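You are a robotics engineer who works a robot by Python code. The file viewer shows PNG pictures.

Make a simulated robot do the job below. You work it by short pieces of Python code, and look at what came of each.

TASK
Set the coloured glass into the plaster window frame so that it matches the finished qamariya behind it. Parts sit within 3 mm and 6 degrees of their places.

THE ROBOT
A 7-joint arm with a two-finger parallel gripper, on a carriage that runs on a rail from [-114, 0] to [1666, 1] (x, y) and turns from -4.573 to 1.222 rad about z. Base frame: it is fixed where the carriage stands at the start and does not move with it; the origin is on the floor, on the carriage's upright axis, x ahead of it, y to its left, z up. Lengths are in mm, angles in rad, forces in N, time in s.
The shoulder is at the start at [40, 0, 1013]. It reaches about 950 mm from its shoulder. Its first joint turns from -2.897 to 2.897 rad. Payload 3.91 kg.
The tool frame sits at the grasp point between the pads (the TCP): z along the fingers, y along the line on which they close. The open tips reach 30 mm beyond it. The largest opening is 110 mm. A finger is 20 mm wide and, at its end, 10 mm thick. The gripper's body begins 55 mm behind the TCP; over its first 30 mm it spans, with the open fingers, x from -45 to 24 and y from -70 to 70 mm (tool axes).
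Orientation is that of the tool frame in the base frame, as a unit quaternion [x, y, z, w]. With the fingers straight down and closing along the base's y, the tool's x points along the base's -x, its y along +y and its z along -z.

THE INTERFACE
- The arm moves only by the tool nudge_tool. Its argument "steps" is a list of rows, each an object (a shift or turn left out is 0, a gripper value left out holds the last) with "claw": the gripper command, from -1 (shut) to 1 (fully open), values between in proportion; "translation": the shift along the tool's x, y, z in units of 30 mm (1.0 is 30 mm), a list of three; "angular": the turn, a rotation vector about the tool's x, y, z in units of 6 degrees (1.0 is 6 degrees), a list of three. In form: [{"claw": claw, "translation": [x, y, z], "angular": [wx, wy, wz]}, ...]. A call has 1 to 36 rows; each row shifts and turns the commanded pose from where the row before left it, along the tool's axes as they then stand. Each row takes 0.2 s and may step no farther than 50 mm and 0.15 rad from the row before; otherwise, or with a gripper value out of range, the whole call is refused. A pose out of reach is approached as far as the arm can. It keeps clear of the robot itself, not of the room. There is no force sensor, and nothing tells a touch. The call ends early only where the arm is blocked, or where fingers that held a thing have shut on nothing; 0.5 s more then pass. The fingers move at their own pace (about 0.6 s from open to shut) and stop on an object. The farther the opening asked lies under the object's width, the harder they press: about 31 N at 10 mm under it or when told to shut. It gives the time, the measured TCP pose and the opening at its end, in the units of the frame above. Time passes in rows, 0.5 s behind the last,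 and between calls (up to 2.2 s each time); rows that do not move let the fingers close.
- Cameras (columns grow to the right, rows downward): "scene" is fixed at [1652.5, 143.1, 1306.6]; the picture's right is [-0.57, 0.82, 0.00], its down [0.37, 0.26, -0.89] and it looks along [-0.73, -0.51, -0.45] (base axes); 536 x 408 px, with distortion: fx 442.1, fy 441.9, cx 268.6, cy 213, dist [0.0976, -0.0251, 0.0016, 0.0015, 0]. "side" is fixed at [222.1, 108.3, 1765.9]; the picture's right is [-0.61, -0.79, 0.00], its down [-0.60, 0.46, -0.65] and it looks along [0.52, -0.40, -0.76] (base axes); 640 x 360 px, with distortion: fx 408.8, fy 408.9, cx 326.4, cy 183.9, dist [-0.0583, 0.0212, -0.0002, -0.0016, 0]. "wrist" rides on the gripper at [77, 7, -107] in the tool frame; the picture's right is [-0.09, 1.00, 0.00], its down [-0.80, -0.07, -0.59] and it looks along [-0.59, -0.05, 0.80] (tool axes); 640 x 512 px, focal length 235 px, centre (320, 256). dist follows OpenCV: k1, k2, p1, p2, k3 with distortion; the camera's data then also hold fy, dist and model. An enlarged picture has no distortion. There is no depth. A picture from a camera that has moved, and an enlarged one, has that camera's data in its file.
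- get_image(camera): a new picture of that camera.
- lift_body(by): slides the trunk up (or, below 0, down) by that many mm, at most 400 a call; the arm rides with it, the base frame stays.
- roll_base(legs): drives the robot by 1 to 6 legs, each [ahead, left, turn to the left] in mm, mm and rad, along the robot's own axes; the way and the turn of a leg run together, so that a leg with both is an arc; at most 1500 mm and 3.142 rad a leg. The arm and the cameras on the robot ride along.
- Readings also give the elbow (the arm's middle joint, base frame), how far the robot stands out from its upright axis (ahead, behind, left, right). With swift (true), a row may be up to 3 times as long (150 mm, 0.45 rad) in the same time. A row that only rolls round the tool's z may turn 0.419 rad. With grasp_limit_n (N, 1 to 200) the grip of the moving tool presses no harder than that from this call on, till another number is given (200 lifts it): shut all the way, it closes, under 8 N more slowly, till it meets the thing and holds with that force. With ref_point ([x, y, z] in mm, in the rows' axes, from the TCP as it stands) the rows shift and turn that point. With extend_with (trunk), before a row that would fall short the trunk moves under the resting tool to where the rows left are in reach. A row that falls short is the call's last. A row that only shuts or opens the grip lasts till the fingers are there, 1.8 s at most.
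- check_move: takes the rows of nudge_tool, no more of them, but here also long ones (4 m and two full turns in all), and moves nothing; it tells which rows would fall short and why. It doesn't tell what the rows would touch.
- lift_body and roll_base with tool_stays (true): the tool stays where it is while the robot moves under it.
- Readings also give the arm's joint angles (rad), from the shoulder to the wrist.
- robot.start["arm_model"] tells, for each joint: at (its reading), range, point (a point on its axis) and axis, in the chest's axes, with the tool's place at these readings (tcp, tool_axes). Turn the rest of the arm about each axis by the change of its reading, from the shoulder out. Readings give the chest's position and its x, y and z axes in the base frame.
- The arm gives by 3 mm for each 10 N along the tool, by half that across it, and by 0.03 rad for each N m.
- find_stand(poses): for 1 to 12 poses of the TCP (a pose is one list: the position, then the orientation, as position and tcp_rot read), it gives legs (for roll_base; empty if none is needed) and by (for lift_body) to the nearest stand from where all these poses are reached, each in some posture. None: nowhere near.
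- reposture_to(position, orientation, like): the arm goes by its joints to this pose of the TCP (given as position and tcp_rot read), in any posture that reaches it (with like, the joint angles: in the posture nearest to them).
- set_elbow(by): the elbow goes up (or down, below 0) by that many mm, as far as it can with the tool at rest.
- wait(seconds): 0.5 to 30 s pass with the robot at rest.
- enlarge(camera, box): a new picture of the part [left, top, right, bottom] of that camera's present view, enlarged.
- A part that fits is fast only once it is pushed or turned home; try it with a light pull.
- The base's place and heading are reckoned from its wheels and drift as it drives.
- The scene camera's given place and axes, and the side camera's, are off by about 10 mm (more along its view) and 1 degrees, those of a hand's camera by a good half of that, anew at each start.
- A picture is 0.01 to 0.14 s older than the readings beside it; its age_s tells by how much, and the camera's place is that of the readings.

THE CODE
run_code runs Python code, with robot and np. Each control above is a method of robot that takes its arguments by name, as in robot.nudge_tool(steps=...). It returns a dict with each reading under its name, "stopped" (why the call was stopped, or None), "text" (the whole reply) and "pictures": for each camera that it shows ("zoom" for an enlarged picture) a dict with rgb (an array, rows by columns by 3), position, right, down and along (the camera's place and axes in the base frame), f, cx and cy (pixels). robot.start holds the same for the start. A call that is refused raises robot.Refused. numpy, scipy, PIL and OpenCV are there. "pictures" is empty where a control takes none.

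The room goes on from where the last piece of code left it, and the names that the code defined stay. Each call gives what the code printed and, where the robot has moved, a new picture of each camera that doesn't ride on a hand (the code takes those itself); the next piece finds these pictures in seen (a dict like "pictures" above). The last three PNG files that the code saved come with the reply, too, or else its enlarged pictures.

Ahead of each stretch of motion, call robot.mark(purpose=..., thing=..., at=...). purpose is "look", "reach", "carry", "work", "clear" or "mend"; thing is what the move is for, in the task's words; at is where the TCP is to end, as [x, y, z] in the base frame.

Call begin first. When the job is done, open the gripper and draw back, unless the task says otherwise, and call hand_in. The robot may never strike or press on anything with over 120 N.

Request:
begin()

```text
The code runs in /workdir/runs/start0.
clock: 0.0
position: [144.6, -412.3, 1059.4]
tcp_rot: [0.0, 1.0, 0.0, 0.001]
gripper_width: 109.6
joint angles: [0.867, 0.14, -0.494, 1.892, 0.073, 1.127, -1.389]
elbow: [83.7, -76.1, 1384.4]
trunk travel left (down, up): [-458.0, 132.0]
robot x, y, heading: [-0.6, 2.1, -0.006]
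stands out: [1876.0, 324.0, 232.0, 482.0]
chest position: [0.5, 0.8, 1013.3]
chest axes: [[1.0, 0.0, 0.0], [0.0, 1.0, 0.0], [0.0, 0.0, 1.0]]
at 0 s; pictures: scene, side
```

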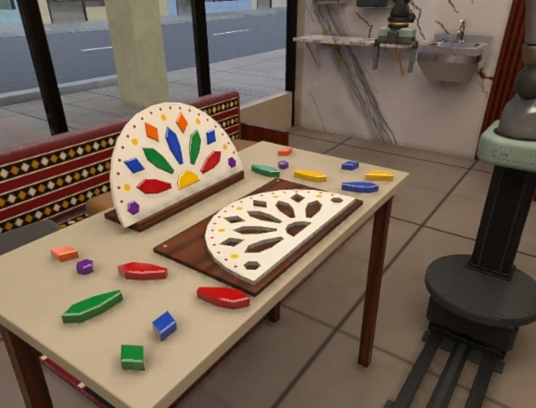

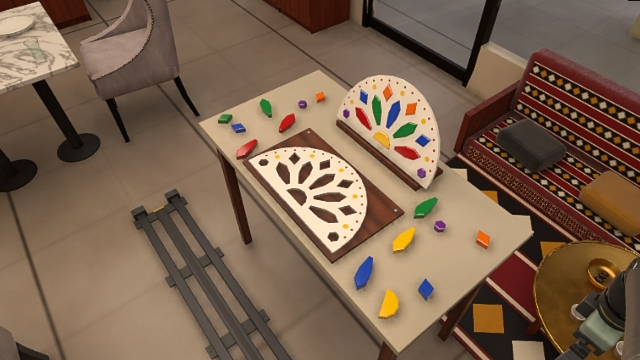

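```python
import cv2, json
from PIL import Image
print({k:v for k,v in robot.start.items() if k!='pictures'})
def save(p,name):
    Image.fromarray(p['rgb'] if isinstance(p,dict) else p).save(name)
for k,p in robot.start['pictures'].items(): print(k,{a:b for a,b in p.items() if a!='rgb'})
z1=robot.enlarge(camera='side',box=[330,65,450,195]); 
print({a:b for a,b in z1['pictures']['zoom'].items() if a!='rgb'}, z1['pictures']['zoom']['rgb'].shape)
z2=robot.enlarge(camera='side',box=[235,125,405,270])
z3=robot.enlarge(camera='scene',box=[100,90,255,240])
```

```text
{'stopped': None, 'text': 'clock: 0.0\nposition: [144.6, -412.3, 1059.4]\ntcp_rot: [0.0, 1.0, 0.0, 0.001]\ngripper_width: 109.6\njoint angles: [0.867, 0.14, -0.494, 1.892, 0.073, 1.127, -1.389]\nelbow: [83.7, -76.1, 1384.4]\ntrunk travel left (down, up): [-458.0, 132.0]\nrobot x, y, heading: [-0.6, 2.1, -0.006]\nstands out: [1876.0, 324.0, 232.0, 482.0]\nchest position: [0.5, 0.8, 1013.3]\nchest axes: [[1.0, 0.0, 0.0], [0.0, 1.0, 0.0], [0.0, 0.0, 1.0]]', 'clock': 0.0, 'position': [144.6, -412.3, 1059.4], 'tcp_rot': [0.0, 1.0, 0.0, 0.001], 'gripper_width': 109.6, 'joint angles': [0.867, 0.14, -0.494, 1.892, 0.073, 1.127, -1.389], 'elbow': [83.7, -76.1, 1384.4], 'trunk travel left (down, up)': [-458.0, 132.0], 'robot x, y, heading': [-0.6, 2.1, -0.006], 'stands out': [1876.0, 324.0, 232.0, 482.0], 'chest position': [0.5, 0.8, 1013.3], 'chest axes': [[1.0, 0.0, 0.0], [0.0, 1.0, 0.0], [0.0, 0.0, 1.0]], 'arm_model': {'at': [0.86743, 0.13928, -0.49463, 1.89229, 0.07313, 1.12731, -1.38928], 'range': [[-2.86234, 2.86234], [-1.46608, 2.05949], [-2.56563, 2.56563], [0.03491, 2.56563], [-2.86234, 2.86234], [-2.00713, 2.00713], [-3.00197, 3.00197]], 'point': [[40.0, 0.0, -160.0], [40.0, 0.0, 0.0], [50.2, -12.1, 112.9], [81.8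, -77.0, 371.7], [106.2, -194.7, 356.3], [146.1, -412.2, 251.3], [146.1, -412.3, 181.3]], 'axis': [[0.0, 0.0, -1.0], [0.7626, 0.6469, 0.0], [0.0899, -0.1059, 0.9903], [0.9753, 0.2109, -0.0659], [0.1631, -0.8885, -0.429], [0.9836, 0.1806, 0.0], [0.0, -0.0002, -1.0]], 'slides': [False, False, False, False, False, False, False], 'tcp': [146.1, -412.3, 46.3], 'tool_axes': [[-1.0, 0.0, 0.0], [0.0, 1.0, -0.0002], [0.0, -0.0002, -1.0]]}}
scene {'position': array([1652.5,  143.1, 1306.6]), 'right': array([-0.572 ,  0.8203,  0.    ]), 'down': array([ 0.3698,  0.2579, -0.8926]), 'along': array([-0.7321, -0.5106, -0.4509]), 'f': 442.1, 'cx': 268.6, 'cy': 213.0, 'fy': 441.9, 'dist': array([ 0.0976, -0.0251,  0.0016,  0.0015,  0.    ]), 'model': 'radial', 'age_s': 0.051}
wrist {'position': array([  70.3, -404.9, 1166.9]), 'right': array([0.0882, 0.9961, 0.0012]), 'down': array([ 0.7998, -0.0716,  0.596 ]), 'along': array([ 0.5938, -0.0516, -0.803 ]), 'f': 235.1, 'cx': 320.0, 'cy': 256.0, 'age_s': 0.037}
side {'position': array([ 222.1,  108.3, 1765.9]), 'right': array([-0.6097, -0.7927,  0.    ]), 'down': array([-0.6022,  0.4631, -0.6503]), 'along': array([ 0.5155, -0.3965, -0.7597]), 'f': 408.8, 'cx': 326.4, 'cy': 183.9, 'fy': 408.9, 'dist': array([-0.0583,  0.0212, -0.0002, -0.0016,  0.    ]), 'model': 'radial', 'age_s': 0.037}
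{'position': array([ 222.1,  108.3, 1765.9]), 'right': array([-0.6097, -0.7927,  0.    ]), 'down': array([-0.6022,  0.4631, -0.6503]), 'along': array([ 0.5155, -0.3965, -0.7597]), 'f': 1116.2, 'cx': 144.3, 'cy': 327.9, 'age_s': 0.037} (358, 640, 3)
at 0 s; pictures: 002_zoom.png, 003_zoom.png, 004_zoom.png
```

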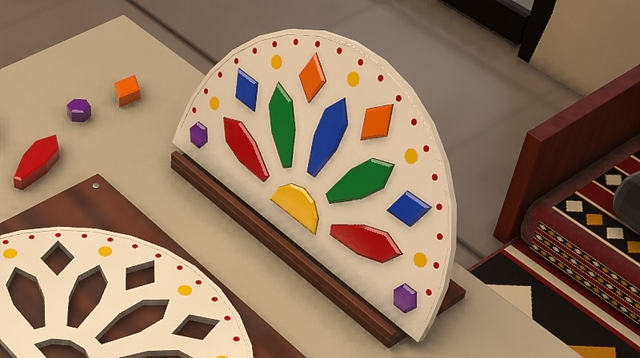

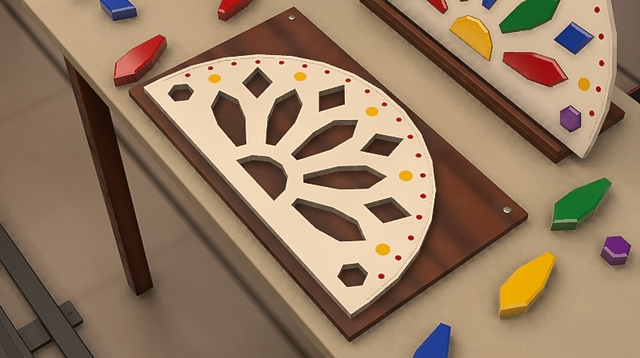

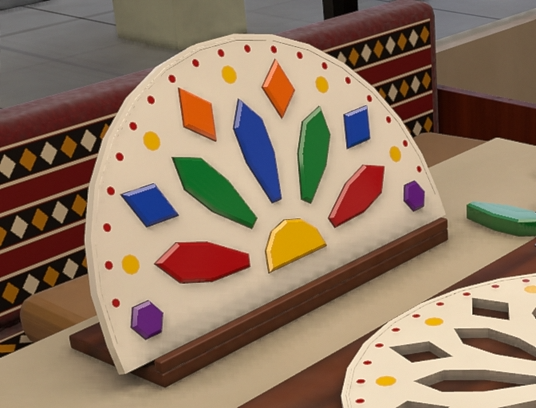

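```python
z4=robot.enlarge(camera='side',box=[200,80,340,165])
z5=robot.enlarge(camera='side',box=[335,190,505,325])
w0=robot.get_image(camera='wrist')
save(z4['pictures']['zoom'],'a.png');save(z5['pictures']['zoom'],'b.png');save(w0['pictures']['wrist'],'c.png')
print(w0['text'])
```

```text
taken
at 0 s; pictures: a.png, b.png, c.png
```

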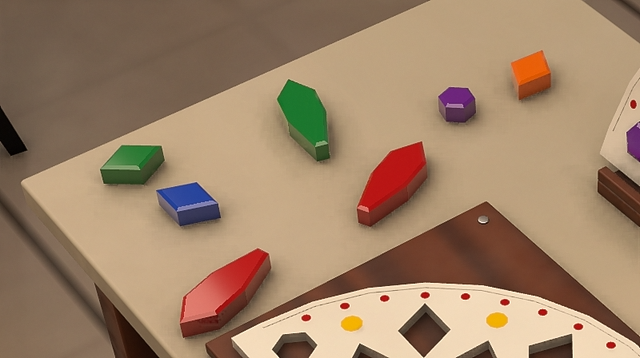

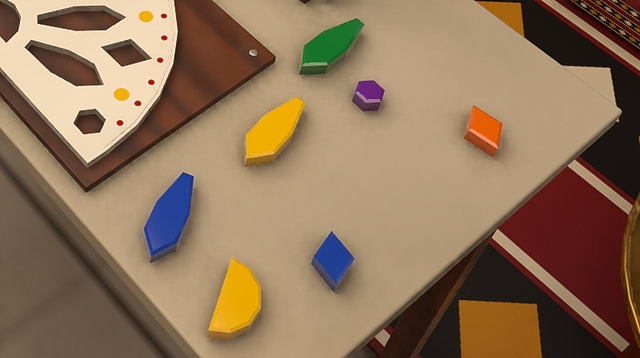

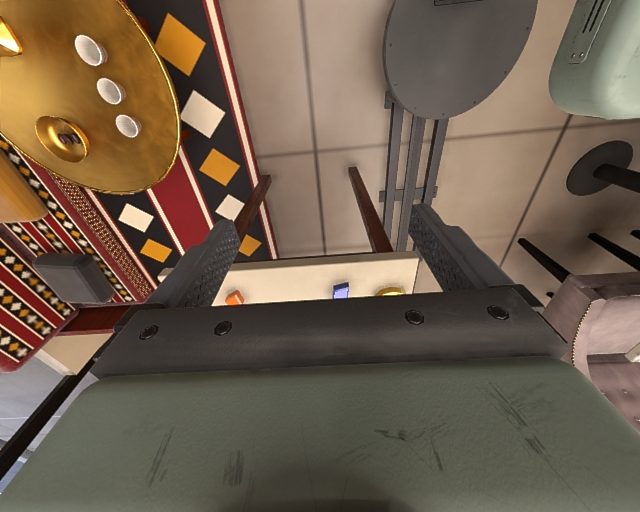

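```python
import pickle,time
def ray(p,u,v):
    d=p['along']+p['right']*(u-p['cx'])/p['f']+p['down']*(v-p['cy'])/p['f']
    return d/np.linalg.norm(d)
def mosaic(cam,box,S=6,W=None):
    base=robot.get_image(camera=cam)['pictures'][cam]
    h,w=base['rgb'].shape[:2]
    F=base['f']*S
    l,t,r,b=box
    cx=(base['cx']-l)*S; cy=(base['cy']-t)*S
    Wd,Hd=int((r-l)*S),int((b-t)*S)
    acc=np.zeros((Hd,Wd,3),np.float32); wt=np.zeros((Hd,Wd),np.float32)
    tw,th=w/S,h/S
    nx=max(1,int(np.ceil(((r-l)-tw)/(tw*0.85)))+1); ny=max(1,int(np.ceil(((b-t)-th)/(th*0.85)))+1)
    for x in np.linspace(l,r-tw,nx):
        for y in np.linspace(t,b-th,ny):
            z=robot.enlarge(camera=cam,box=[float(max(0,x)),float(max(0,y)),float(min(w,x+tw)),float(min(h,y+th))])['pictures']['zoom']
            s=F/z['f']
            M=np.array([[s,0,cx-s*z['cx']],[0,s,cy-s*z['cy']]])
            hh,ww=z['rgb'].shape[:2]
            m=np.minimum.outer(np.minimum(np.arange(hh),np.arange(hh)[::-1]),np.minimum(np.arange(ww),np.arange(ww)[::-1])).astype(np.float32).clip(0,20)+0.01
            mm=cv2.warpAffine(m,M,(Wd,Hd))
            acc+=cv2.warpAffine(z['rgb'].astype(np.float32),M,(Wd,Hd),flags=cv2.INTER_CUBIC,borderMode=cv2.BORDER_REPLICATE)*mm[...,None]; wt+=mm
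    out={k:z[k] for k in ['position','right','down','along']}
    out.update(f=F,cx=cx,cy=cy,rgb=(acc/np.maximum(wt,1e-6)[...,None]).clip(0,255).astype(np.uint8),last={k:z[k] for k in ['f','cx','cy']})
    return out
t0=time.time()
MS=mosaic('side',[190,60,540,355])
print(time.time()-t0,MS['last'],MS['f'])
MC=mosaic('scene',[0,90,420,400])
print(time.time()-t0,MC['last'],MC['f'])
save(MS,'ms.png');save(MC,'mc.png')
pickle.dump((MS,MC),open('m0.pkl','wb'))
```

```text
20.687952756881714 {'f': 2315.0, 'cx': -606.7, 'cy': -635.0} 2452.8
51.755674600601196 {'f': 2703.0, 'cx': -372.0, 'cy': -713.4} 2652.6000000000004
at 0 s; pictures: none, as the robot has not moved
```

View /workdir/runs/start0/ms.png

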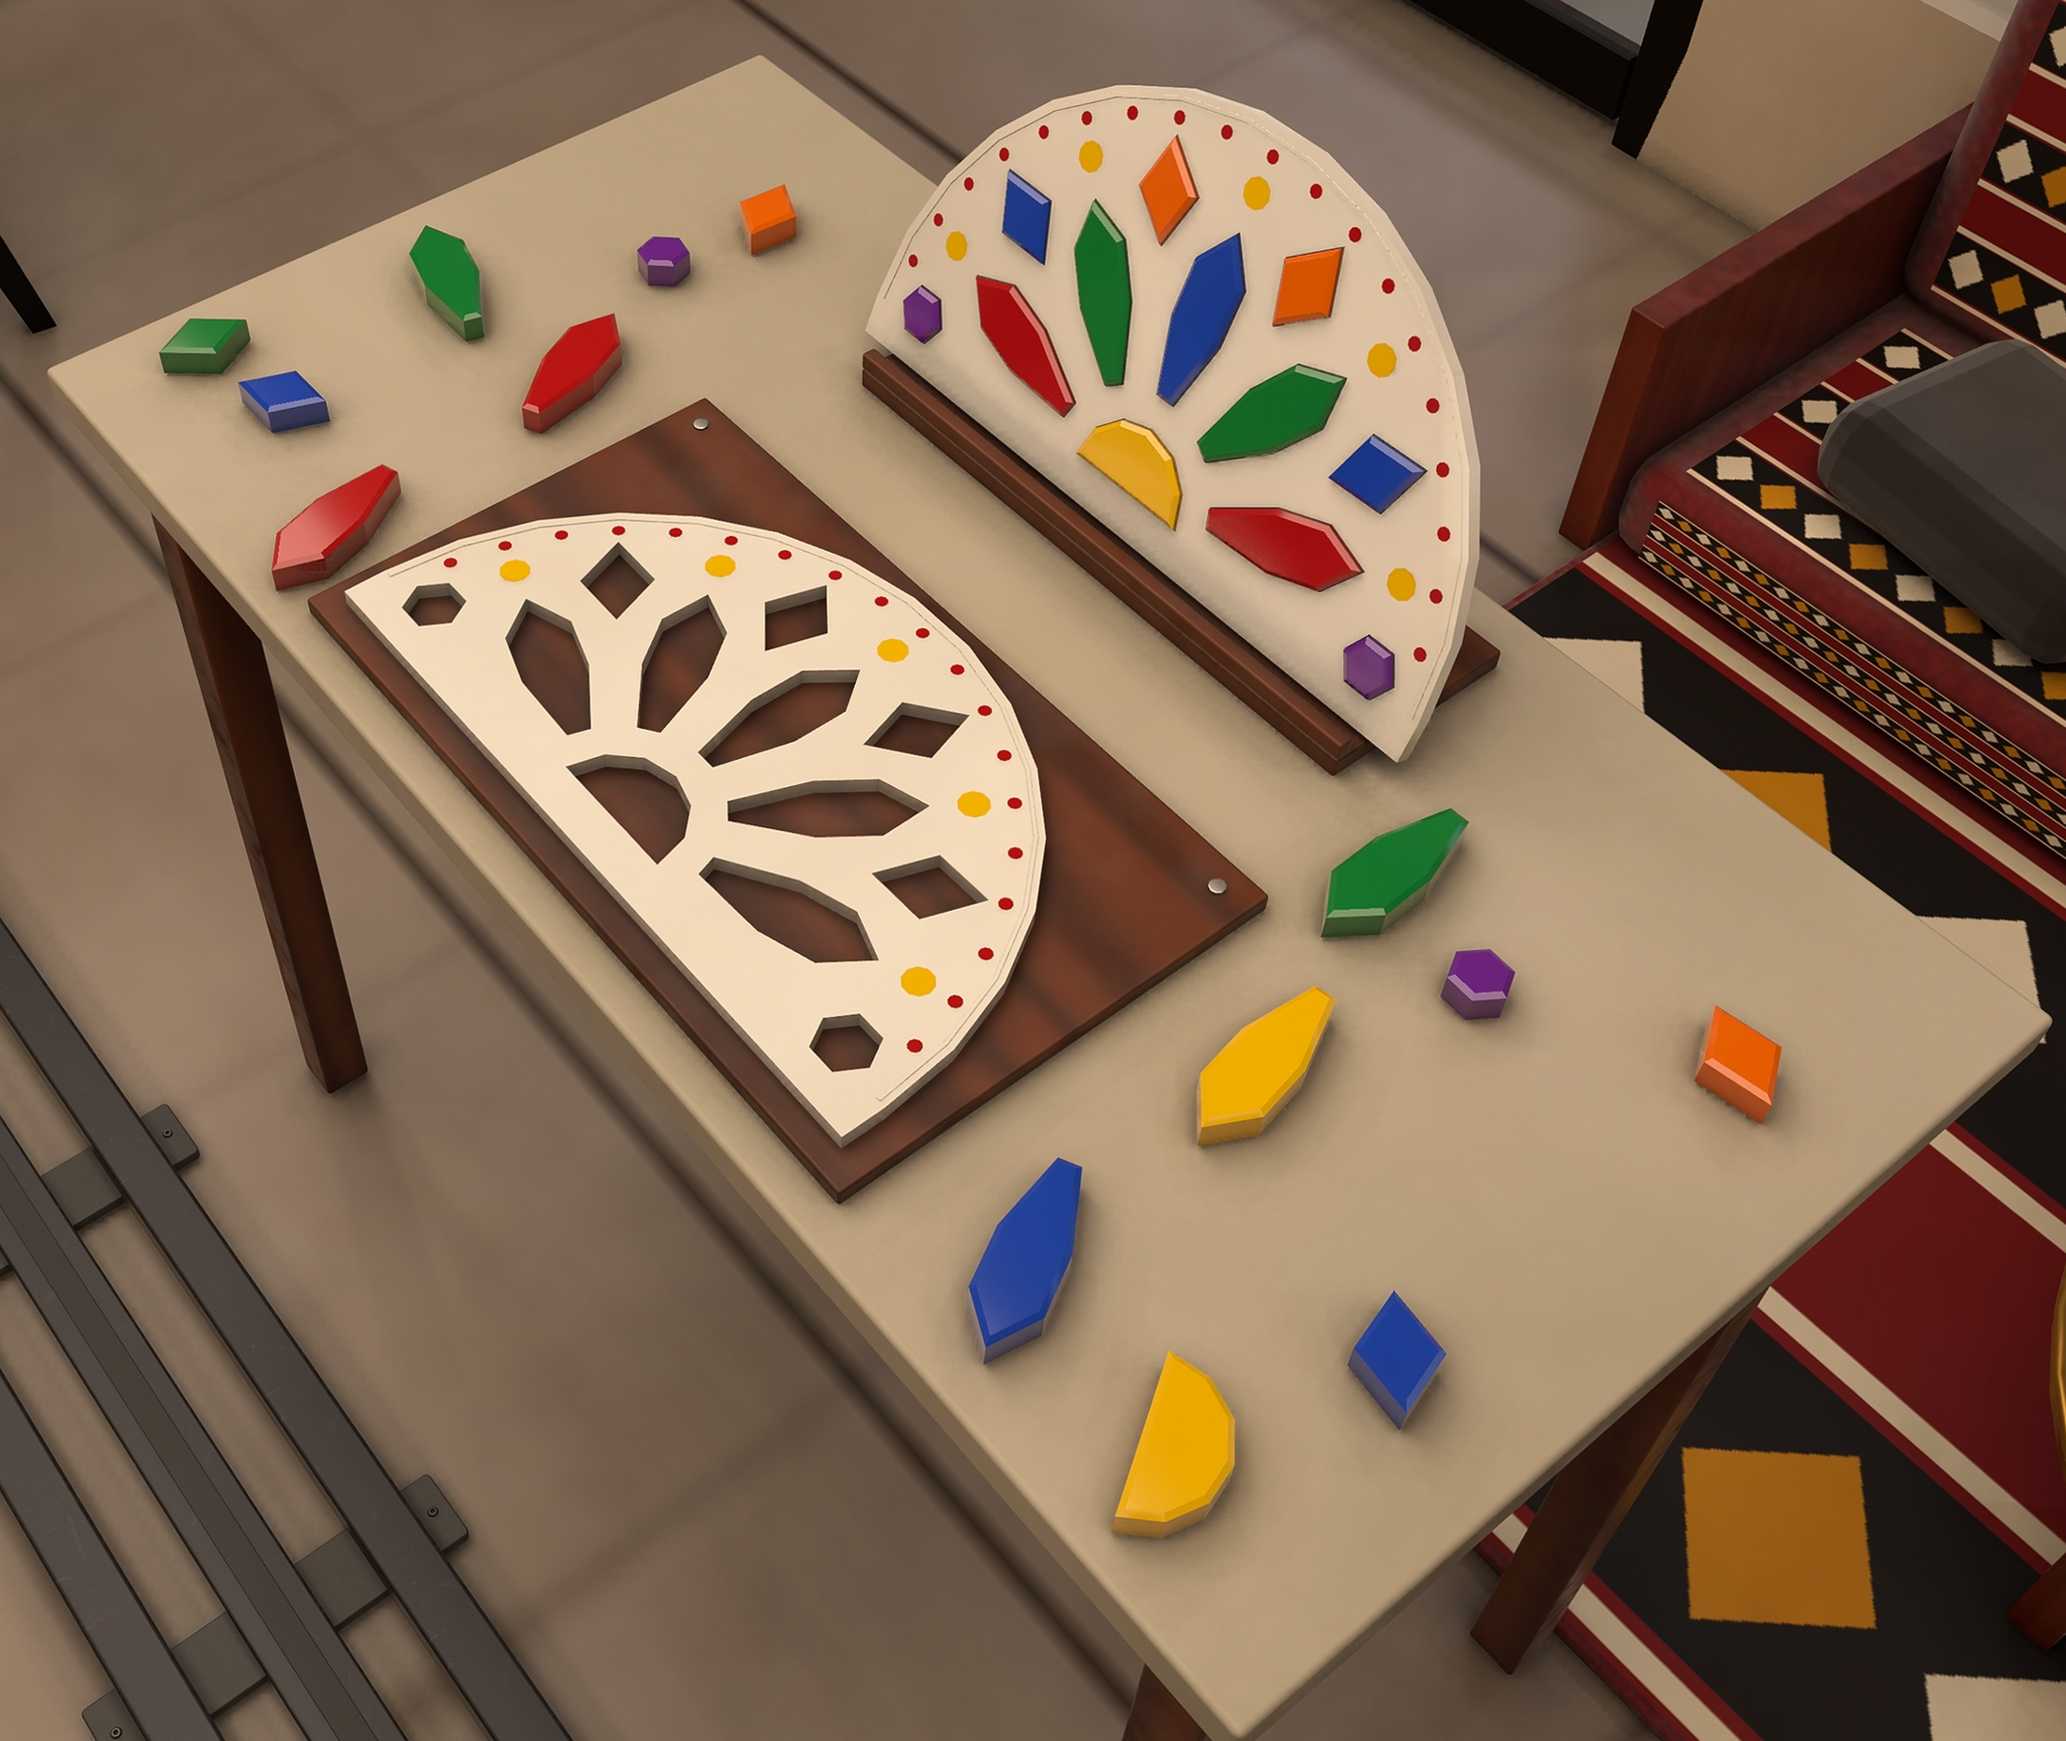

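View /workdir/runs/start0/mc.png

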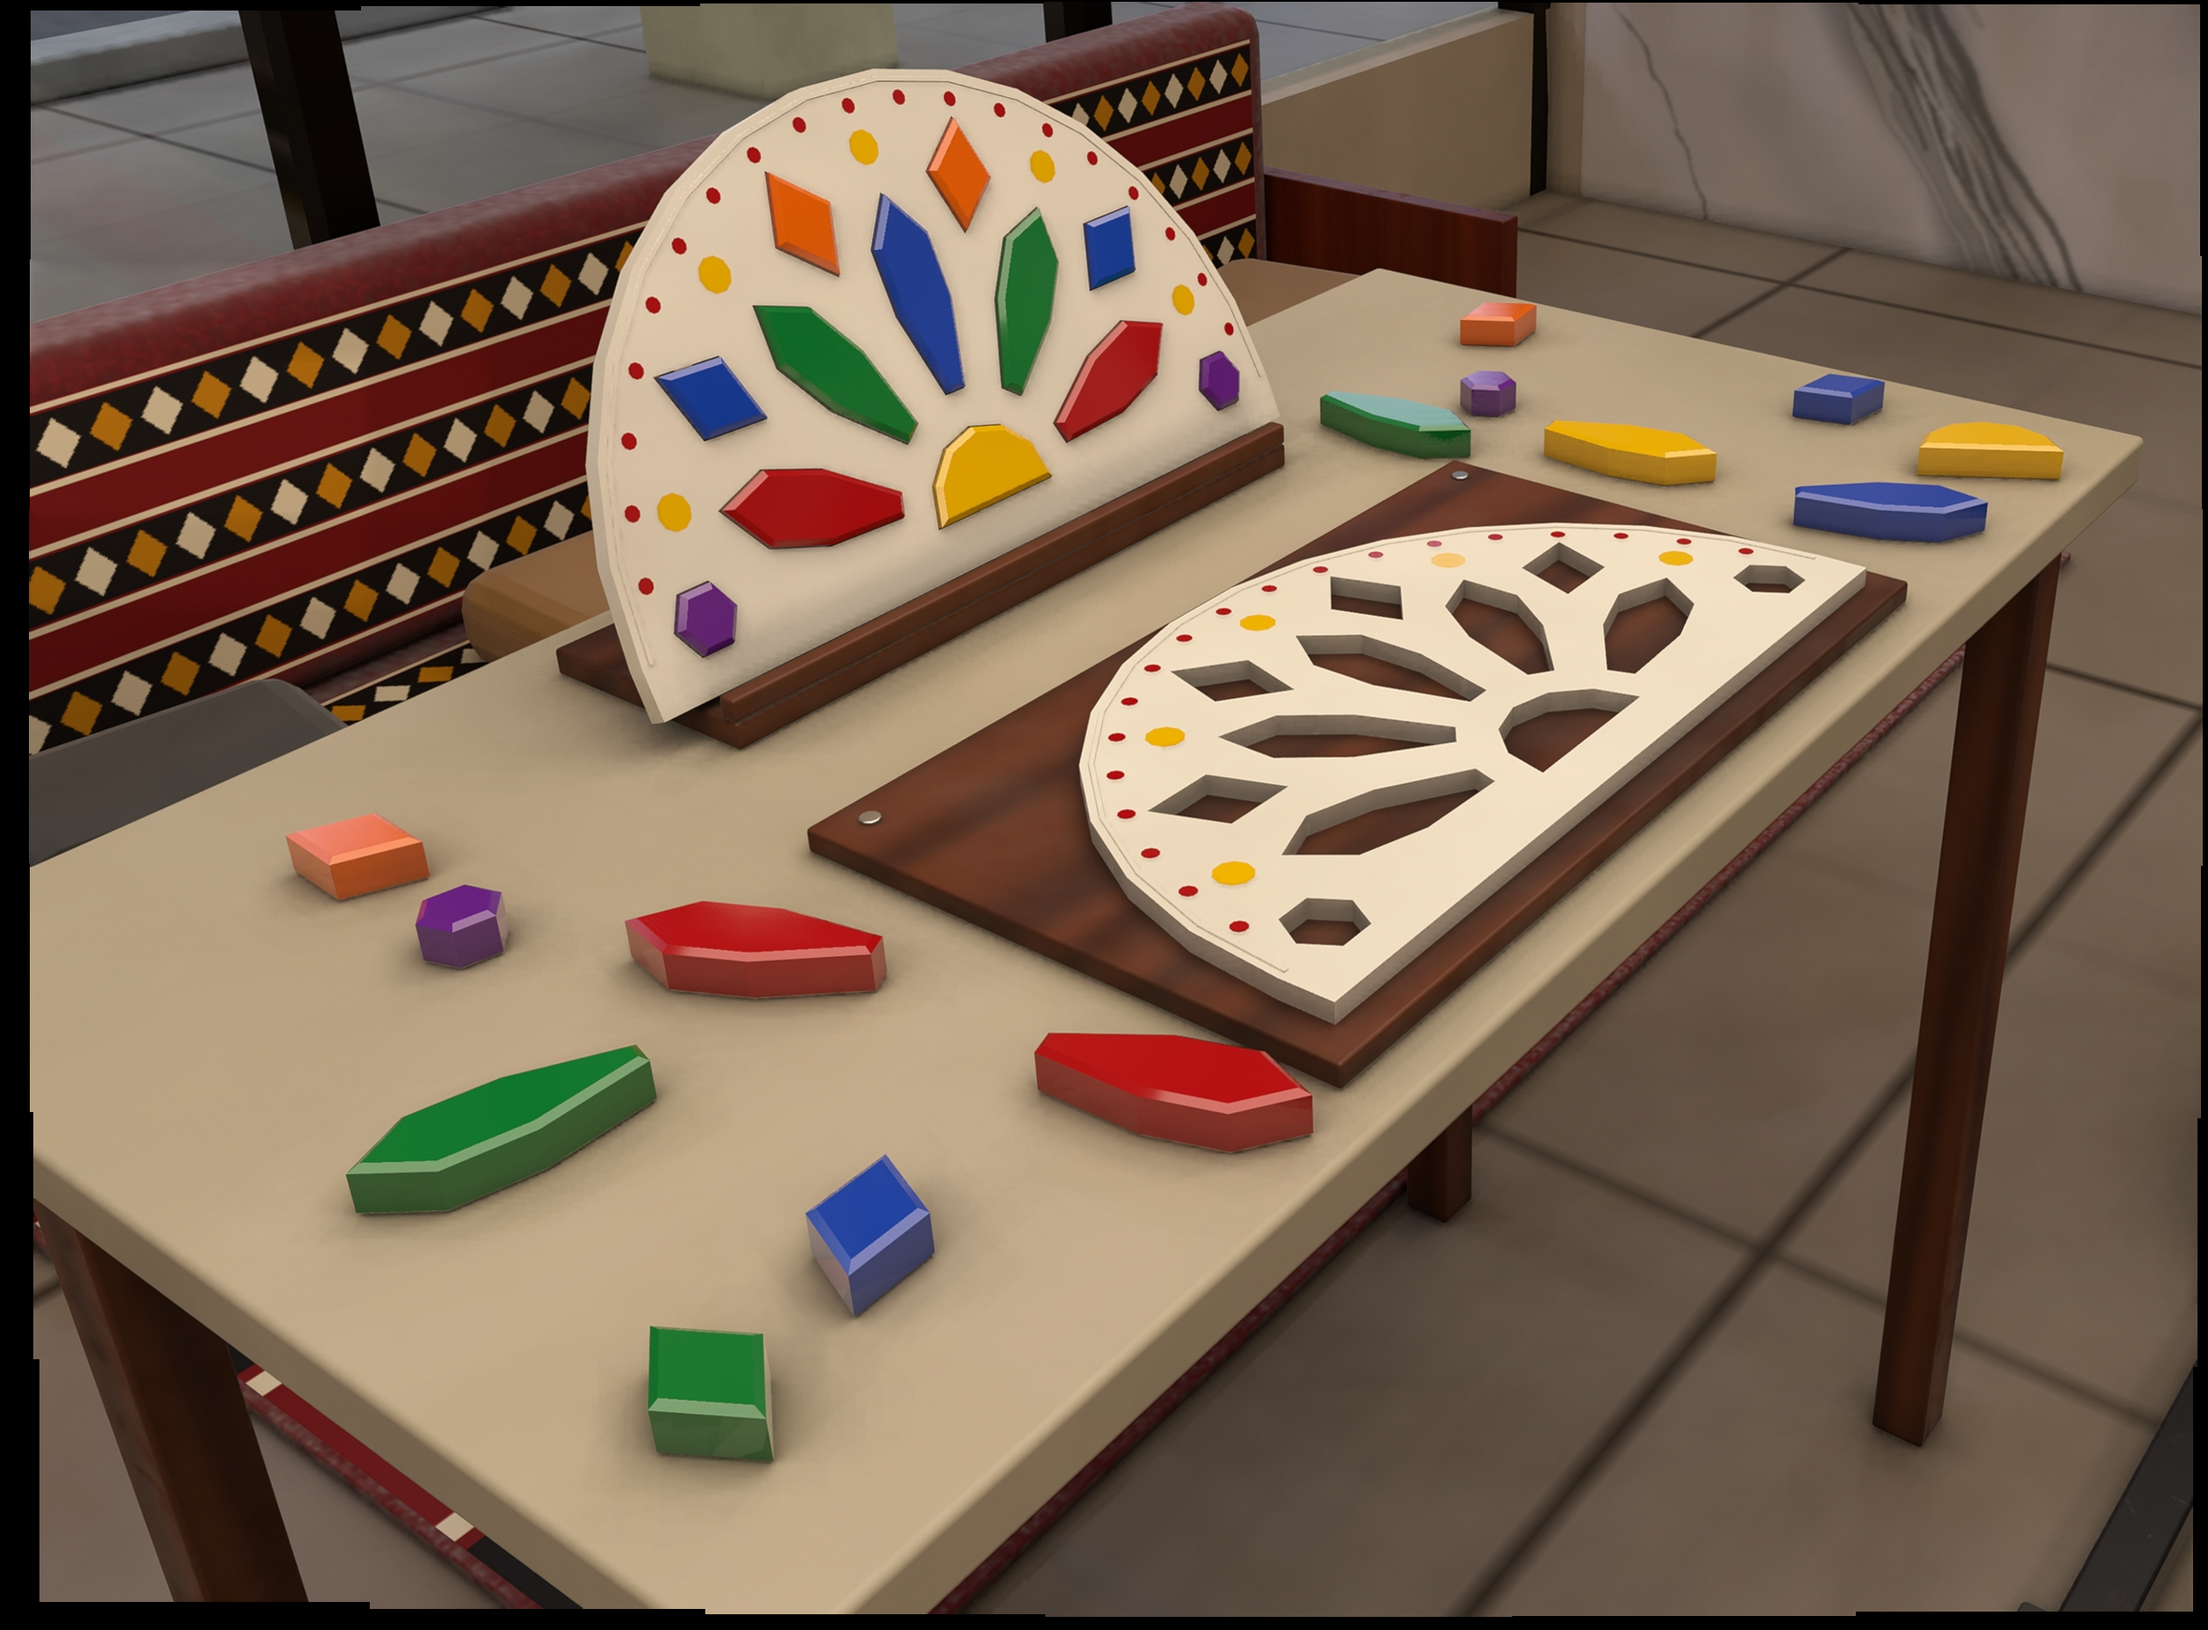

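```python
import os
print(os.getcwd(), len(os.listdir('.')), os.cpu_count())
```

```text
/workdir/runs/start0 13 2
at 0 s; pictures: none, as the robot has not moved
```

```python
from scipy.spatial.transform import Rotation as Rot
from scipy.optimize import least_squares
from scipy import ndimage as ndi
sF=np.array([(456,570),(511,553),(568,542),(626,538),(684,539),(740,547),(795,562),(846,583),(893,609),(934,641),(969,678),(997,720),(1017,765),(1028,813),(1028,864),(1019,915),(998,966),(967,1014),(926,1059),
(925,264),(950,222),(981,186),(1017,156),(1057,133),(1101,119),(1147,114),(1195,119),(1243,133),(1289,158),(1333,193),(1372,237),(1406,289),(1433,348),(1451,411),(1461,476),(1462,541),(1454,604),(1438,663)])*2100/2093
cF=np.array([(1256,938),(1204,903),(1166,864),(1141,825),(1130,785),(1131,747),(1145,710),(1168,677),(1200,646),(1240,619),(1286,596),(1338,577),(1394,562),(1454,551),(1515,544),(1579,541),(1643,543),(1706,548),(1769,558),
(654,594),(640,521),(637,447),(644,375),(661,309),(688,249),(723,198),(764,157),(810,126),(859,106),(910,98),(962,100),(1013,111),(1061,131),(1107,160),(1148,195),(1186,236),(1218,283),(1245,333)])*2520/2238
def dotc(img,uv,r=16):
    u,v=int(round(uv[0])),int(round(uv[1]))
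    if u-r<0 or v-r<0 or u+r>=img.shape[1] or v+r>=img.shape[0]: return None
    g=img[v-r:v+r+1,u-r:u+r+1,1].astype(float)
    bg=np.percentile(g,70); 
    c=g[r//2:-(r//2),r//2:-(r//2)]; fg=c.min()
    m=g<(bg+fg)/2
    lab,n=ndi.label(m)
    if n==0: return None
    cs=np.array(ndi.center_of_mass(m,lab,range(1,n+1)))
    k=np.argmin(np.linalg.norm(cs-r,axis=1))+1
    mm=ndi.binary_dilation(lab==k,iterations=2)
    w=((bg-g)/(bg-fg)*1.6-0.3).clip(0,1)*mm
    y,x=ndi.center_of_mass(w)
    return np.array([u-r+x,v-r+y])
sD=np.array([dotc(MS['rgb'],p) for p in sF]); cD=np.array([dotc(MC['rgb'],p) for p in cF])
print(np.abs(sD-sF).max(),np.abs(cD-cF).max())
def camR(p): return np.stack([p['right'],p['down'],p['along']],1)
def ortho(R):
    U,_,V=np.linalg.svd(R); return U@V
def adj(p,x):
    q=dict(p); R=Rot.from_rotvec(x[3:6]).as_matrix()@ortho(camR(p))
    q['position']=p['position']+x[:3]; q['right'],q['down'],q['along']=R.T
    return q
def proj(p,X):
    c=(np.asarray(X,float)-p['position'])@camR(p)
    return np.stack([p['cx']+p['f']*c[...,0]/c[...,2],p['cy']+p['f']*c[...,1]/c[...,2]],-1)
def tri(obs):
    A=np.zeros((3,3));b=np.zeros(3)
    for p,uv in obs:
        d=ray(p,*uv);M=np.eye(3)-np.outer(d,d);A+=M;b+=M@p['position']
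    return np.linalg.solve(A,b)
def onz(p,uv,z):
    d=ray(p,*uv); return p['position']+d*(z-p['position'][2])/d[2]
X0=np.array([tri([(MS,a),(MC,b)]) for a,b in zip(sD,cD)])
def res(x):
    a=adj(MS,x[:6]);b=adj(MC,x[6:12]);X=x[12:].reshape(-1,3)
    return np.r_[((proj(a,X)-sD)/0.3).ravel(),((proj(b,X)-cD)/0.3).ravel(),x[:3]/8,x[6:9]/8,x[3:6]/0.012,x[9:12]/0.012,(X[:19,2]-X[:19,2].mean())/0.03]
r=least_squares(res,np.r_[np.zeros(12),X0.ravel()],x_scale='jac')
np.set_printoptions(precision=3,suppress=True,linewidth=160)
print(r.x[:12], np.sqrt(np.mean(r.fun[:152]**2))*.3)
S1=adj(MS,r.x[:6]);C1=adj(MC,r.x[6:12]);XD=r.x[12:].reshape(-1,3)
print(XD)
rc=least_squares(lambda c:np.linalg.norm(XD[:19,:2]-c[:2],axis=1)-c[2],[800,-350,200]);print(rc.x,rc.fun)
print(np.degrees(np.arctan2(*(XD[:19,:2]-rc.x[:2]).T[::-1])))
```

```text
0.7925724354554404 0.7190163774678524
[-0.246 -2.778 -1.021 -0.003 -0.006 -0.008  0.246  2.777  1.021  0.004 -0.01  -0.001] 0.050805122827060206
[[1093.385 -324.398  812.144]
 [1085.747 -355.622  812.144]
 [1073.325 -385.301  812.145]
 [1056.396 -412.647  812.146]
 [1035.371 -437.039  812.145]
 [1010.833 -457.841  812.147]
 [ 983.307 -474.579  812.145]
 [ 953.462 -486.786  812.144]
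 [ 922.092 -494.166  812.144]
 [ 889.896 -496.646  812.142]
 [ 857.81  -494.062  812.144]
 [ 826.558 -486.439  812.146]
 [ 796.868 -474.062  812.146]
 [ 769.454 -457.2    812.148]
 [ 745.036 -436.183  812.146]
 [ 724.181 -411.618  812.144]
 [ 707.407 -384.147  812.143]
 [ 695.213 -354.41   812.145]
 [ 687.771 -323.138  812.146]
 [1092.103 -655.866  862.364]
 [1084.533 -667.607  891.327]
 [1072.201 -678.739  918.859]
 [1055.344 -689.018  944.205]
 [1034.391 -698.166  966.877]
 [1009.86  -705.967  986.258]
 [ 982.376 -712.231 1001.793]
 [ 952.594 -716.78  1013.198]
 [ 921.265 -719.511 1020.164]
 [ 889.111 -720.299 1022.527]
 [ 856.991 -719.232 1020.212]
 [ 825.689 -716.308 1013.299]
 [ 795.973 -711.534 1001.878]
 [ 768.533 -705.053  986.34 ]
 [ 744.137 -697.086  966.978]
 [ 723.31  -687.798  944.38 ]
 [ 706.541 -677.472  918.999]
 [ 694.3   -666.247  891.469]
 [ 686.877 -654.478  862.502]]
[ 890.652 -291.249  205.426] [-0.001  0.015  0.038  0.021 -0.003 -0.009 -0.013 -0.049 -0.088 -0.028  0.029  0.018  0.039  0.07   0.025  0.004  0.021 -0.035 -0.055]
[  -9.286  -18.261  -27.242  -36.221  -45.211  -54.193  -63.188  -72.192  -81.192  -90.211  -99.198 -108.178 -117.158 -126.141 -135.134 -144.131 -153.117
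 -162.09  -171.067]
at 0 s; pictures: none, as the robot has not moved
```

```python
def rect(p,x0,x1,y0,y1,z,res=0.3):
    xs=np.arange(x0,x1,res); ys=np.arange(y1,y0,-res)
    X,Y=np.meshgrid(xs,ys); uv=proj(p,np.stack([X,Y,np.full_like(X,z)],-1)).astype(np.float32)
    return cv2.remap(p['rgb'],uv[...,0],uv[...,1],cv2.INTER_LINEAR)
k1=2100/2093;k2=2520/2238
def T(a,b): 
    X=tri([(S1,np.array(a)*k1),(C1,np.array(b)*k2)]); return X, np.linalg.norm(proj(S1,X)-np.array(a)*k1).round(1)
print('frame corner',T((349,600),(1353,1016)),T((853,1151),(1892,575)))
print('board corner',T((714,404),(819,841)),T((1284,908),(1474,467)))
print('table corner',T((2076,1030),(1397,272)))
print('blue dia bottom',T((333,427),(947,1268)),T((275,437),(867,1334)))
print('red bottom',T((546,438),(887,1005)))
H={}
H['hexA']=[(407,614),(422,593),(458,590),(472,609),(458,631),(421,634)]
H['hexB']=[(820,1060),(834,1031),(871,1027),(894,1052),(881,1082),(843,1086)]
H['d1']=[(626,550),(662,587),(625,627),(588,589)]
H['d2']=[(837,593),(838,641),(775,659),(775,610)]
H['d3']=[(981,724),(944,768),(875,754),(915,712)]
H['d4']=[(1000,911),(931,931),(884,885),(952,867)]
H['p1']=[(533,607),(579,628),(597,678),(598,738),(575,744),(529,692),(512,647)]
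H['p2']=[(717,603),(736,641),(718,686),(669,742),(646,737),(650,676),(670,626)]
H['p3']=[(871,678),(857,721),(805,750),(722,777),(707,762),(761,708),(812,680)]
H['p4']=[(941,816),(895,846),(826,848),(737,832),(737,812),(823,792),(890,790)]
H['p5']=[(890,972),(826,975),(767,943),(708,886),(722,869),(810,892),(870,922)]
H['half']=[(573,777),(613,764),(654,767),(686,786),(700,816),(693,849),(666,875)]
C0=np.array([890.652,-291.249])
def R2(a): return np.array([[np.cos(a),-np.sin(a)],[np.sin(a),np.cos(a)]])
HP={}
for k,v in H.items():
    P=np.array([onz(S1,np.array(u)*k1,812.0)[:2] for u in v]); HP[k]=P
    c=P.mean(0)-C0; a=np.arctan2(c[1],c[0])
    print(k,c,np.linalg.norm(c).round(2),np.degrees(a).round(2)); print(((P-C0)@R2(a)).round(1).tolist())
```

```text
frame corner (array([1110.532, -266.64 ,  811.12 ]), np.float64(0.3)) (array([ 670.328, -265.41 ,  811.927]), np.float64(0.8))
board corner (array([1126.723, -524.924,  800.658]), np.float64(0.1)) (array([ 652.645, -523.339,  801.164]), np.float64(0.2))
table corner (array([ 372.093, -776.584,  790.161]), np.float64(0.2))
blue dia bottom (array([1259.936, -333.128,  781.347]), np.float64(19.5)) (array([1293.549, -319.991,  773.618]), np.float64(5.0))
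red bottom (array([1176.567, -436.614,  786.151]), np.float64(1.8))
hexA [181.055  -8.939] 181.28 -2.83
[[190.0, 15.3], [199.2, 0.9], [189.9, -16.3], [173.0, -15.3], [163.0, -0.9], [172.6, 16.4]]
hexB [-181.676   -7.788] 181.84 -177.55
[[172.2, -14.5], [164.2, 1.0], [173.8, 15.6], [191.2, 14.5], [199.6, -1.0], [189.9, -15.7]]
d1 [133.851 -98.309] 166.07 -36.3
[[195.5, 0.2], [166.2, -20.0], [136.7, -0.5], [165.9, 20.3]]
d2 [  50.577 -158.712] 166.58 -72.32
[[196.1, 0.0], [166.7, -20.5], [136.9, -0.1], [166.6, 20.6]]
d3 [ -52.437 -158.646] 167.09 -108.29
[[196.4, 0.6], [167.3, -20.7], [137.4, 0.1], [167.2, 20.0]]
d4 [-135.436  -97.715] 167.01 -144.19
[[196.2, 0.4], [166.9, -20.7], [137.8, 0.1], [167.1, 20.2]]
p1 [102.1   -33.971] 107.6 -18.4
[[161.0, 0.2], [137.5, -18.9], [99.3, -17.8], [58.7, -6.5], [58.8, 5.8], [101.7, 18.6], [136.1, 18.6]]
p2 [ 62.704 -88.081] 108.12 -54.55
[[161.0, 0.5], [137.0, -18.0], [103.3, -18.8], [59.1, -6.7], [58.9, 5.8], [100.0, 17.8], [137.5, 19.4]]
p3 [  -0.656 -108.904] 108.91 -90.34
[[162.1, 0.3], [137.5, -18.9], [104.0, -18.1], [59.5, -6.6], [59.3, 6.2], [103.4, 18.9], [136.6, 18.3]]
p4 [-64.445 -87.785] 108.9 -126.28
[[161.9, 0.4], [137.8, -18.0], [103.5, -18.2], [59.3, -6.6], [59.5, 6.3], [103.2, 18.0], [137.2, 18.2]]
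p5 [-103.734  -33.702] 109.07 -162.0
[[161.9, -0.1], [137.6, -18.5], [103.5, -18.7], [59.8, -6.5], [59.4, 6.0], [103.4, 18.4], [137.8, 19.5]]
half [ -0.493 -21.945] 21.95 -91.29
[[-1.2, 39.8], [19.9, 34.9], [35.6, 20.6], [41.5, 0.4], [35.9, -19.9], [21.0, -35.2], [1.0, -40.6]]
at 0 s; pictures: none, as the robot has not moved
```

```python
def samp(img,uv):
    return np.stack([ndi.map_coordinates(img[...,c],[uv[...,1],uv[...,0]],order=1,output=np.float32,mode='nearest') for c in range(3)],-1)
def edgepts(p,A,B,rng=4,step=4,trim=0.15,thr=12):
    a,b=proj(p,np.array([A,B])); L=np.linalg.norm(b-a)
    if L<5: return np.zeros((0,2))
    d=(b-a)/L; n=np.array([-d[1],d[0]])
    ts=np.linspace(trim,1-trim,int(np.clip(L/step,3,30)))
    P=a+np.outer(ts,b-a)
    h,w=p['rgb'].shape[:2]
    P=P[(P[:,0]>rng+2)&(P[:,0]<w-rng-3)&(P[:,1]>rng+2)&(P[:,1]<h-rng-3)]
    if len(P)==0: return np.zeros((0,2))
    s=np.arange(-rng-1,rng+1.01,0.25)
    V=sum(samp(p['rgb'],P[:,None]+s[None,:,None]*n+o*d) for o in (-1,0,1))/3
    G=np.linalg.norm(ndi.gaussian_filter1d(V,3,axis=1,order=1,mode='nearest'),axis=2)*4
    k=G[:,4:-4].argmax(1)+4
    i=np.arange(len(P)); g0,g1,g2=G[i,k-1],G[i,k],G[i,k+1]
    off=s[k]+0.25*np.clip(0.5*(g0-g2)/(g0-2*g1+g2-1e-9),-1,1)
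    ok=(g1>thr*0.4)&(k>4)&(k<len(s)-5)
    return (P+off[:,None]*n)[ok]
def linedist(p,A,B,Q):
    a,b=proj(p,np.array([A,B])); d=(b-a)/np.linalg.norm(b-a)
    return (Q-a)@np.array([-d[1],d[0]])
def fitedges(model,x0,rngs=(6,3,2),prior=None,fs=0.5):
    # model(x,sel)-> list of (cam,A,B), sel
    x=np.array(x0,float)
    for rg in rngs:
        E,sel=model(x,None)
        Q=[edgepts(p,A,B,rg) for p,A,B in E]
        def f(x):
            E,_=model(x,sel)
            r=[linedist(p,A,B,q) for (p,A,B),q in zip(E,Q) if len(q)]
            if prior: r.append(prior(x))
            return np.concatenate(r)
        r=least_squares(f,x,loss='cauchy',f_scale=fs*max(1,rg/3),x_scale='jac'); x=r.x
    return x,np.median(np.abs(r.fun)),len(r.fun)
HF={}
for k,P in HP.items():
    def model(x,sel):
        V=np.c_[x[1:].reshape(-1,2),np.full(len(P),x[0])]
        return [(c,V[i],V[(i+1)%len(V)]) for c in (S1,C1) for i in range(len(V))],None
    x,e,n=fitedges(model,np.r_[812,P.ravel()],(4,3,2))
    P2=x[1:].reshape(-1,2);HF[k]=P2
    c=P2.mean(0)-C0; a=np.arctan2(c[1],c[0])
    print(k,x[0].round(2),e.round(2),n,c,np.linalg.norm(c).round(2),np.degrees(a).round(2)); print(((P2-C0)@R2(a)).round(2).tolist())
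```

```text
hexA 811.78 0.11 102 [181.315  -9.002] 181.54 -2.84
[[189.65, 15.64], [199.16, 0.78], [191.06, -14.81], [173.49, -15.65], [163.9, -0.79], [171.97, 14.83]]
hexB 811.86 0.05 93 [-181.386   -7.802] 181.55 -177.54
[[172.03, -14.81], [163.99, 0.77], [173.4, 15.64], [191.07, 14.86], [199.18, -0.79], [189.65, -15.67]]
d1 811.83 0.06 138 [134.47  -98.636] 166.77 -36.26
[[196.83, 0.1], [166.73, -20.65], [136.82, -0.05], [166.69, 20.6]]
d2 811.81 0.05 130 [  50.937 -158.816] 166.78 -72.22
[[196.7, 0.09], [166.73, -20.63], [136.95, -0.11], [166.75, 20.64]]
d3 811.83 0.05 120 [ -52.026 -158.582] 166.9 -108.16
[[196.84, 0.01], [166.86, -20.69], [137.03, 0.09], [166.86, 20.59]]
d4 811.84 0.05 122 [-135.177  -97.852] 166.88 -144.1
[[196.85, -0.02], [166.8, -20.77], [137.03, 0.11], [166.83, 20.68]]
p1 811.84 0.08 218 [103.202 -34.281] 108.75 -18.38
[[161.98, 0.16], [137.36, -18.36], [103.44, -18.53], [58.99, -6.69], [58.97, 6.29], [103.25, 18.52], [137.24, 18.61]]
p2 811.77 0.05 225 [ 63.477 -88.45 ] 108.87 -54.33
[[162.05, 0.23], [137.32, -18.42], [103.53, -18.58], [59.15, -6.61], [59.19, 6.31], [103.46, 18.5], [137.39, 18.56]]
p3 811.77 0.04 215 [  -0.401 -108.953] 108.95 -90.21
[[162.15, 0.0], [137.41, -18.49], [103.44, -18.52], [59.31, -6.47], [59.31, 6.45], [103.62, 18.54], [137.43, 18.48]]
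p4 811.86 0.05 195 [-64.071 -88.014] 108.87 -126.05
[[162.13, -0.15], [137.32, -18.63], [103.24, -18.5], [59.29, -6.32], [59.2, 6.62], [103.44, 18.55], [137.44, 18.42]]
p5 811.78 0.08 188 [-103.384  -33.673] 108.73 -161.96
[[162.03, -0.3], [137.2, -18.69], [102.92, -18.53], [59.05, -6.18], [59.12, 6.73], [103.41, 18.62], [137.37, 18.35]]
half 811.75 0.06 175 [ -0.113 -21.881] 21.88 -90.3
[[-0.25, 40.51], [20.71, 34.88], [35.44, 20.27], [40.94, 0.11], [35.58, -20.11], [20.77, -35.05], [-0.02, -40.62]]
at 0 s; pictures: none, as the robot has not moved
```

```python
ZF=811.8
SH={'p':np.array([(162.1,0),(137.35,18.5),(103.4,18.53),(59.2,6.46),(59.2,-6.46),(103.4,-18.53),(137.35,-18.5)])-[120,0],
    'd':np.array([(29.95,0),(0,20.66),(-29.95,0),(0,-20.66)]),
    'h':17.6*np.array([(np.cos(a),np.sin(a)) for a in np.arange(6)*np.pi/3]),
    's':np.array([(-0.13,-40.56),(20.74,-34.97),(35.5,-20.2),(40.94,0),(35.5,20.2),(20.74,34.97),(-0.13,40.56)])-[20,0]}
def inset(P,c):
    d=np.roll(P,-1,0)-P; d/=np.linalg.norm(d,axis=1)[:,None]; n=np.c_[-d[:,1],d[:,0]]; m=np.roll(n,1,0)
    return P+c*(n+m)/(1+(n*m).sum(1))[:,None]
def prism_edges(cams,V0,V1,V2,sel,bottom=True):
    n=len(V0)
    if sel is None:
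        sel=[]
        for ci,c in enumerate(cams):
            def vis(a,b,d):
                N=np.cross(b-a,d-a);N/=np.linalg.norm(N);e=c['position']-a;return N@e/np.linalg.norm(e)
            w=[vis(V0[i],V0[(i+1)%n],V1[i]) for i in range(n)]
            b=[vis(V1[i],V1[(i+1)%n],V2[i]) for i in range(n)]
            for i in range(n):
                j=(i+1)%n
                if w[i]>0.15:
                    if bottom: sel.append((ci,0,i,0,j))
                    sel.append((ci,1,i,1,j)); sel.append((ci,2,i,2,j))
                elif w[i]<0:
                    sel.append((ci,1,i,1,j) if b[i]>0 else (ci,2,i,2,j))
                if (w[i]>0)!=(w[j]>0) or min(w[i],w[j])>0.15: sel.append((ci,0,j,1,j))
    V=[V0,V1,V2]
    return [(cams[ci],V[a][i],V[b][j]) for ci,a,i,b,j in sel],sel
# start guesses: two outline points in the side mosaic (front end, back end)
G={'red1':('p',(276,575),(397,476)),'red2':('p',(622,318),(537,416)),'green1':('p',(431,229),(479,325)),'green2':('p',(1341,930),(1478,826)),
 'blueP':('p',(998,1362),(1084,1178)),'yellowP':('p',(1214,1140),(1342,1006)),
 'greenD':('d',(162,358),(251,324)),'blue1':('d',(242,387),(331,410)),'blue2':('d',(1412,1308),(1421,1428)),
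 'orange1':('d',(795,187),(759,236)),'orange2':('d',(1739,1019),(1792,1120)),
 'purple1':('h',(645,257),(699,259)),'purple2':('h',(1463,990),(1535,986)),'sun':('s',(1251,1482),(1156,1452))}
PC={}
for k,(s,a,b) in G.items():
    A,B=[onz(S1,np.array(u)*k1,808)[:2] for u in (a,b)]
    yaw=np.arctan2(*(A-B)[::-1]); mid=(SH[s][:,0].max()+SH[s][:,0].min())/2
    c=(A+B)/2-R2(yaw)@[mid,0]
    PC[k]=dict(s=s,x=np.r_[c,yaw]); print(k,c,np.degrees(yaw).round(1),np.linalg.norm(A-B).round(1))
def pverts(s,x,c,z0,z1,z2,b):
    P=inset(SH[s],c); Q=inset(P,b) if b>1 else None
    if Q is None: m=P.mean(0); Q=m+(P-m)*b
    f=lambda P,z: np.c_[P@R2(x[2]).T+x[:2],np.full(len(P),z)]
    return f(P,z0),f(P,z1),f(Q,z2)
def crop(p,X,r,E=None,out=360):
    u,v=proj(p,X); s=out/(2*r)
    M=np.array([[s,0,out/2-s*u],[0,s,out/2-s*v]])
    im=cv2.warpAffine(p['rgb'],M,(out,out),flags=cv2.INTER_CUBIC)
    for c,A,B in (E or []):
        if c is p:
            a,b=(proj(p,np.array([A,B]))*s+M[:,2])*16
            cv2.line(im,tuple(a.round().astype(int).tolist()),tuple(b.round().astype(int).tolist()),(0,255,255),1,cv2.LINE_AA,4)
    return im
ims=[crop(C1,np.r_[PC[k]['x'][:2],800],rr,out=600) for k,rr in [('red2',190),('blue1',110),('purple1',70),('sun',100)]]
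save(np.vstack([np.hstack(ims[:2]),np.hstack(ims[2:])]),'a.png')
```

```text
red1 [1165.739 -284.269] 106.0 98.3
red2 [1200.529 -485.968] -64.8 100.1
green1 [1324.264 -466.889] -15.6 102.2
green2 [ 624.306 -572.567] 91.7 101.4
blueP [ 571.315 -287.286] 116.3 99.3
yellowP [ 582.185 -440.28 ] 99.0 100.5
greenD [1354.995 -313.047] 85.0 58.0
blue1 [1279.493 -324.399] 31.7 59.1
blue2 [ 442.363 -389.305] -43.3 55.3
orange1 [1243.683 -661.825] -61.8 55.7
orange2 [ 445.811 -628.022] -27.4 56.5
purple1 [1246.442 -581.06 ] 48.5 33.9
purple2 [ 552.668 -565.531] 55.7 34.8
sun [ 466.122 -286.828] -147.1 40.0
at 0 s; pictures: a.png
```

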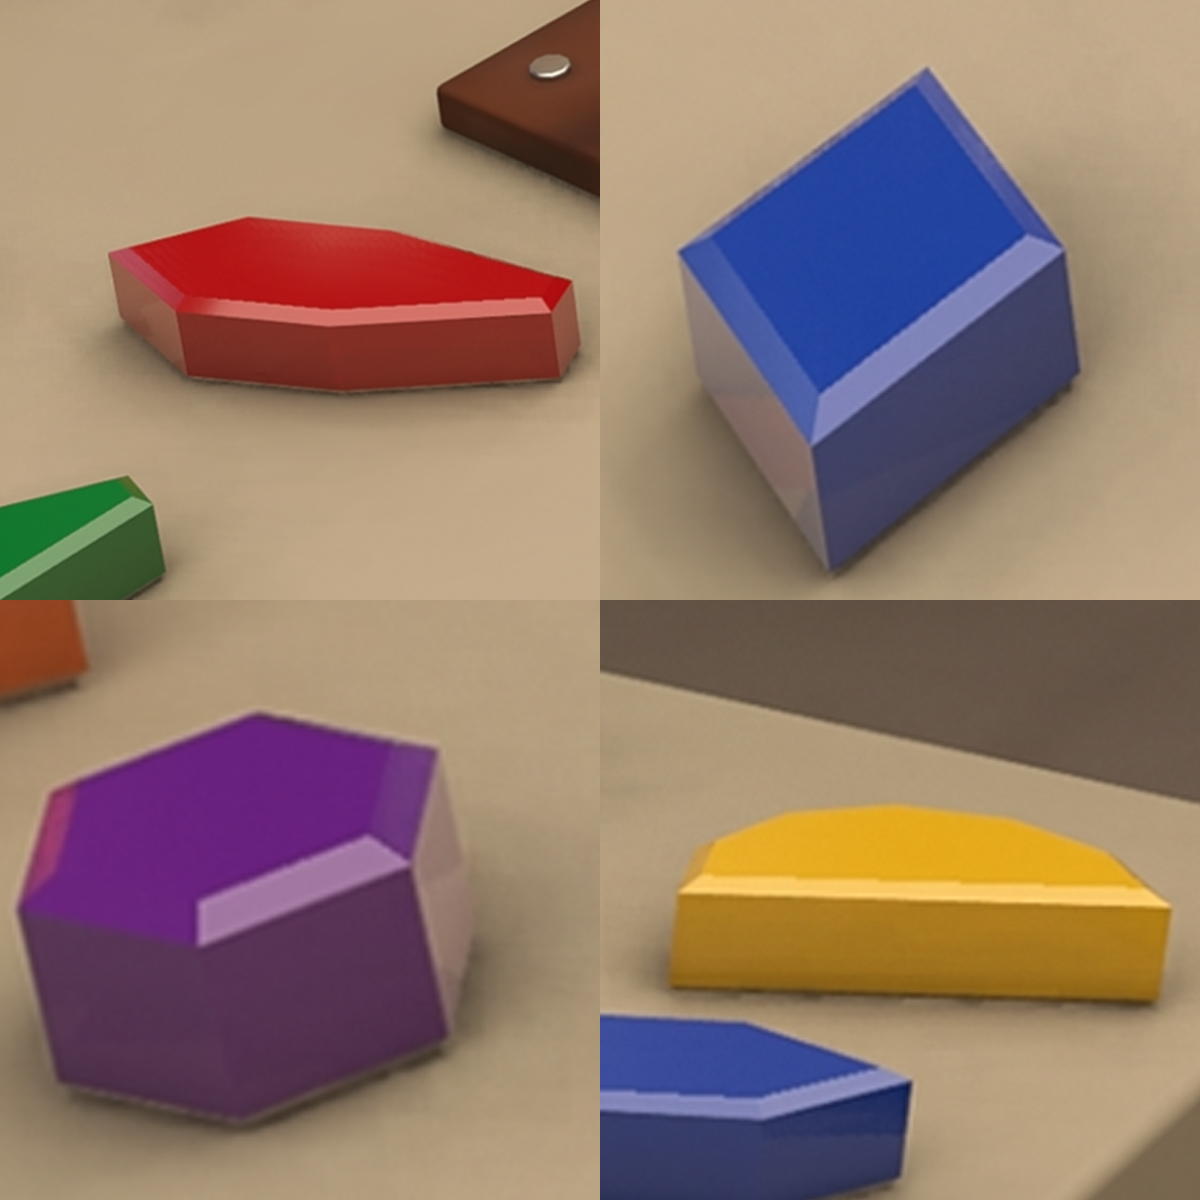

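```python
ims=[]
for k,d in PC.items():
    def m1(x,sel): 
        E,sel2=prism_edges([S1,C1],*pverts(d['s'],x,0.6,790.5,806,808,2.5),sel)
        return E,sel2
    x,e,n=fitedges(m1,d['x'],(5,3))
    def m2(x,sel): return prism_edges([S1,C1],*pverts(d['s'],x,*x[3:]),sel)
    x,e,n=fitedges(m2,np.r_[x,0.6,790.5,806,808,2.5],(4,3,2,1.5))
    d['x']=x[:3]; d['full']=x
    print(k,x[:2],np.degrees(x[2]).round(2),x[3:],e.round(2),n)
    E,_=m2(x,None)
    ims+= [crop(S1,np.r_[x[:2],800],120,E,260),crop(C1,np.r_[x[:2],800],130000/np.linalg.norm(x[:2]-C1['position'][:2]),E,260)]
save(np.vstack([np.hstack(ims[i:i+4]) for i in range(0,28,4)]),'a.png')
```

```text
red1 [1164.63  -284.926] 107.83 [  0.66  788.183 806.218 809.965   1.   ] 0.14 343
red2 [1199.612 -489.162] -64.44 [  0.687 789.612 805.736 807.832   2.977] 0.1 387
green1 [1326.162 -467.579] -15.61 [  0.701 790.05  807.9   809.95    2.979] 0.09 435
green2 [ 624.19 -573.02] 91.8 [  0.66  791.33  808.052 810.075   2.933] 0.14 311
blueP [ 570.843 -286.741] 116.73 [  0.73  790.742 807.964 806.305   3.628] 0.11 339
yellowP [ 581.373 -440.454] 100.01 [  0.797 790.588 807.918 806.275   3.589] 0.15 298
greenD [1356.167 -314.413] 84.75 [  1.136 788.425 806.314 809.375   2.034] 0.11 222
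blue1 [1281.897 -324.486] 34.42 [  0.851 790.626 807.755 803.519   5.017] 0.28 260
blue2 [ 441.505 -389.443] -41.69 [  0.739 790.993 807.877 808.071   1.   ] 0.2 210
orange1 [1242.982 -661.569] -61.26 [  0.69  790.059 807.742 808.05    1.   ] 0.37 225
orange2 [ 445.876 -628.224] -26.01 [  0.723 790.825 808.252 805.986   6.412] 0.06 172
purple1 [1249.081 -582.535] 47.28 [  0.655 790.122 807.505 807.493   1.   ] 0.29 127
purple2 [ 552.684 -566.326] 56.82 [  0.681 791.446 807.989 810.072   2.925] 0.07 173
sun [ 466.458 -287.372] -149.74 [  0.696 790.619 806.769 807.164   2.295] 0.1 203
at 0 s; pictures: a.png
```

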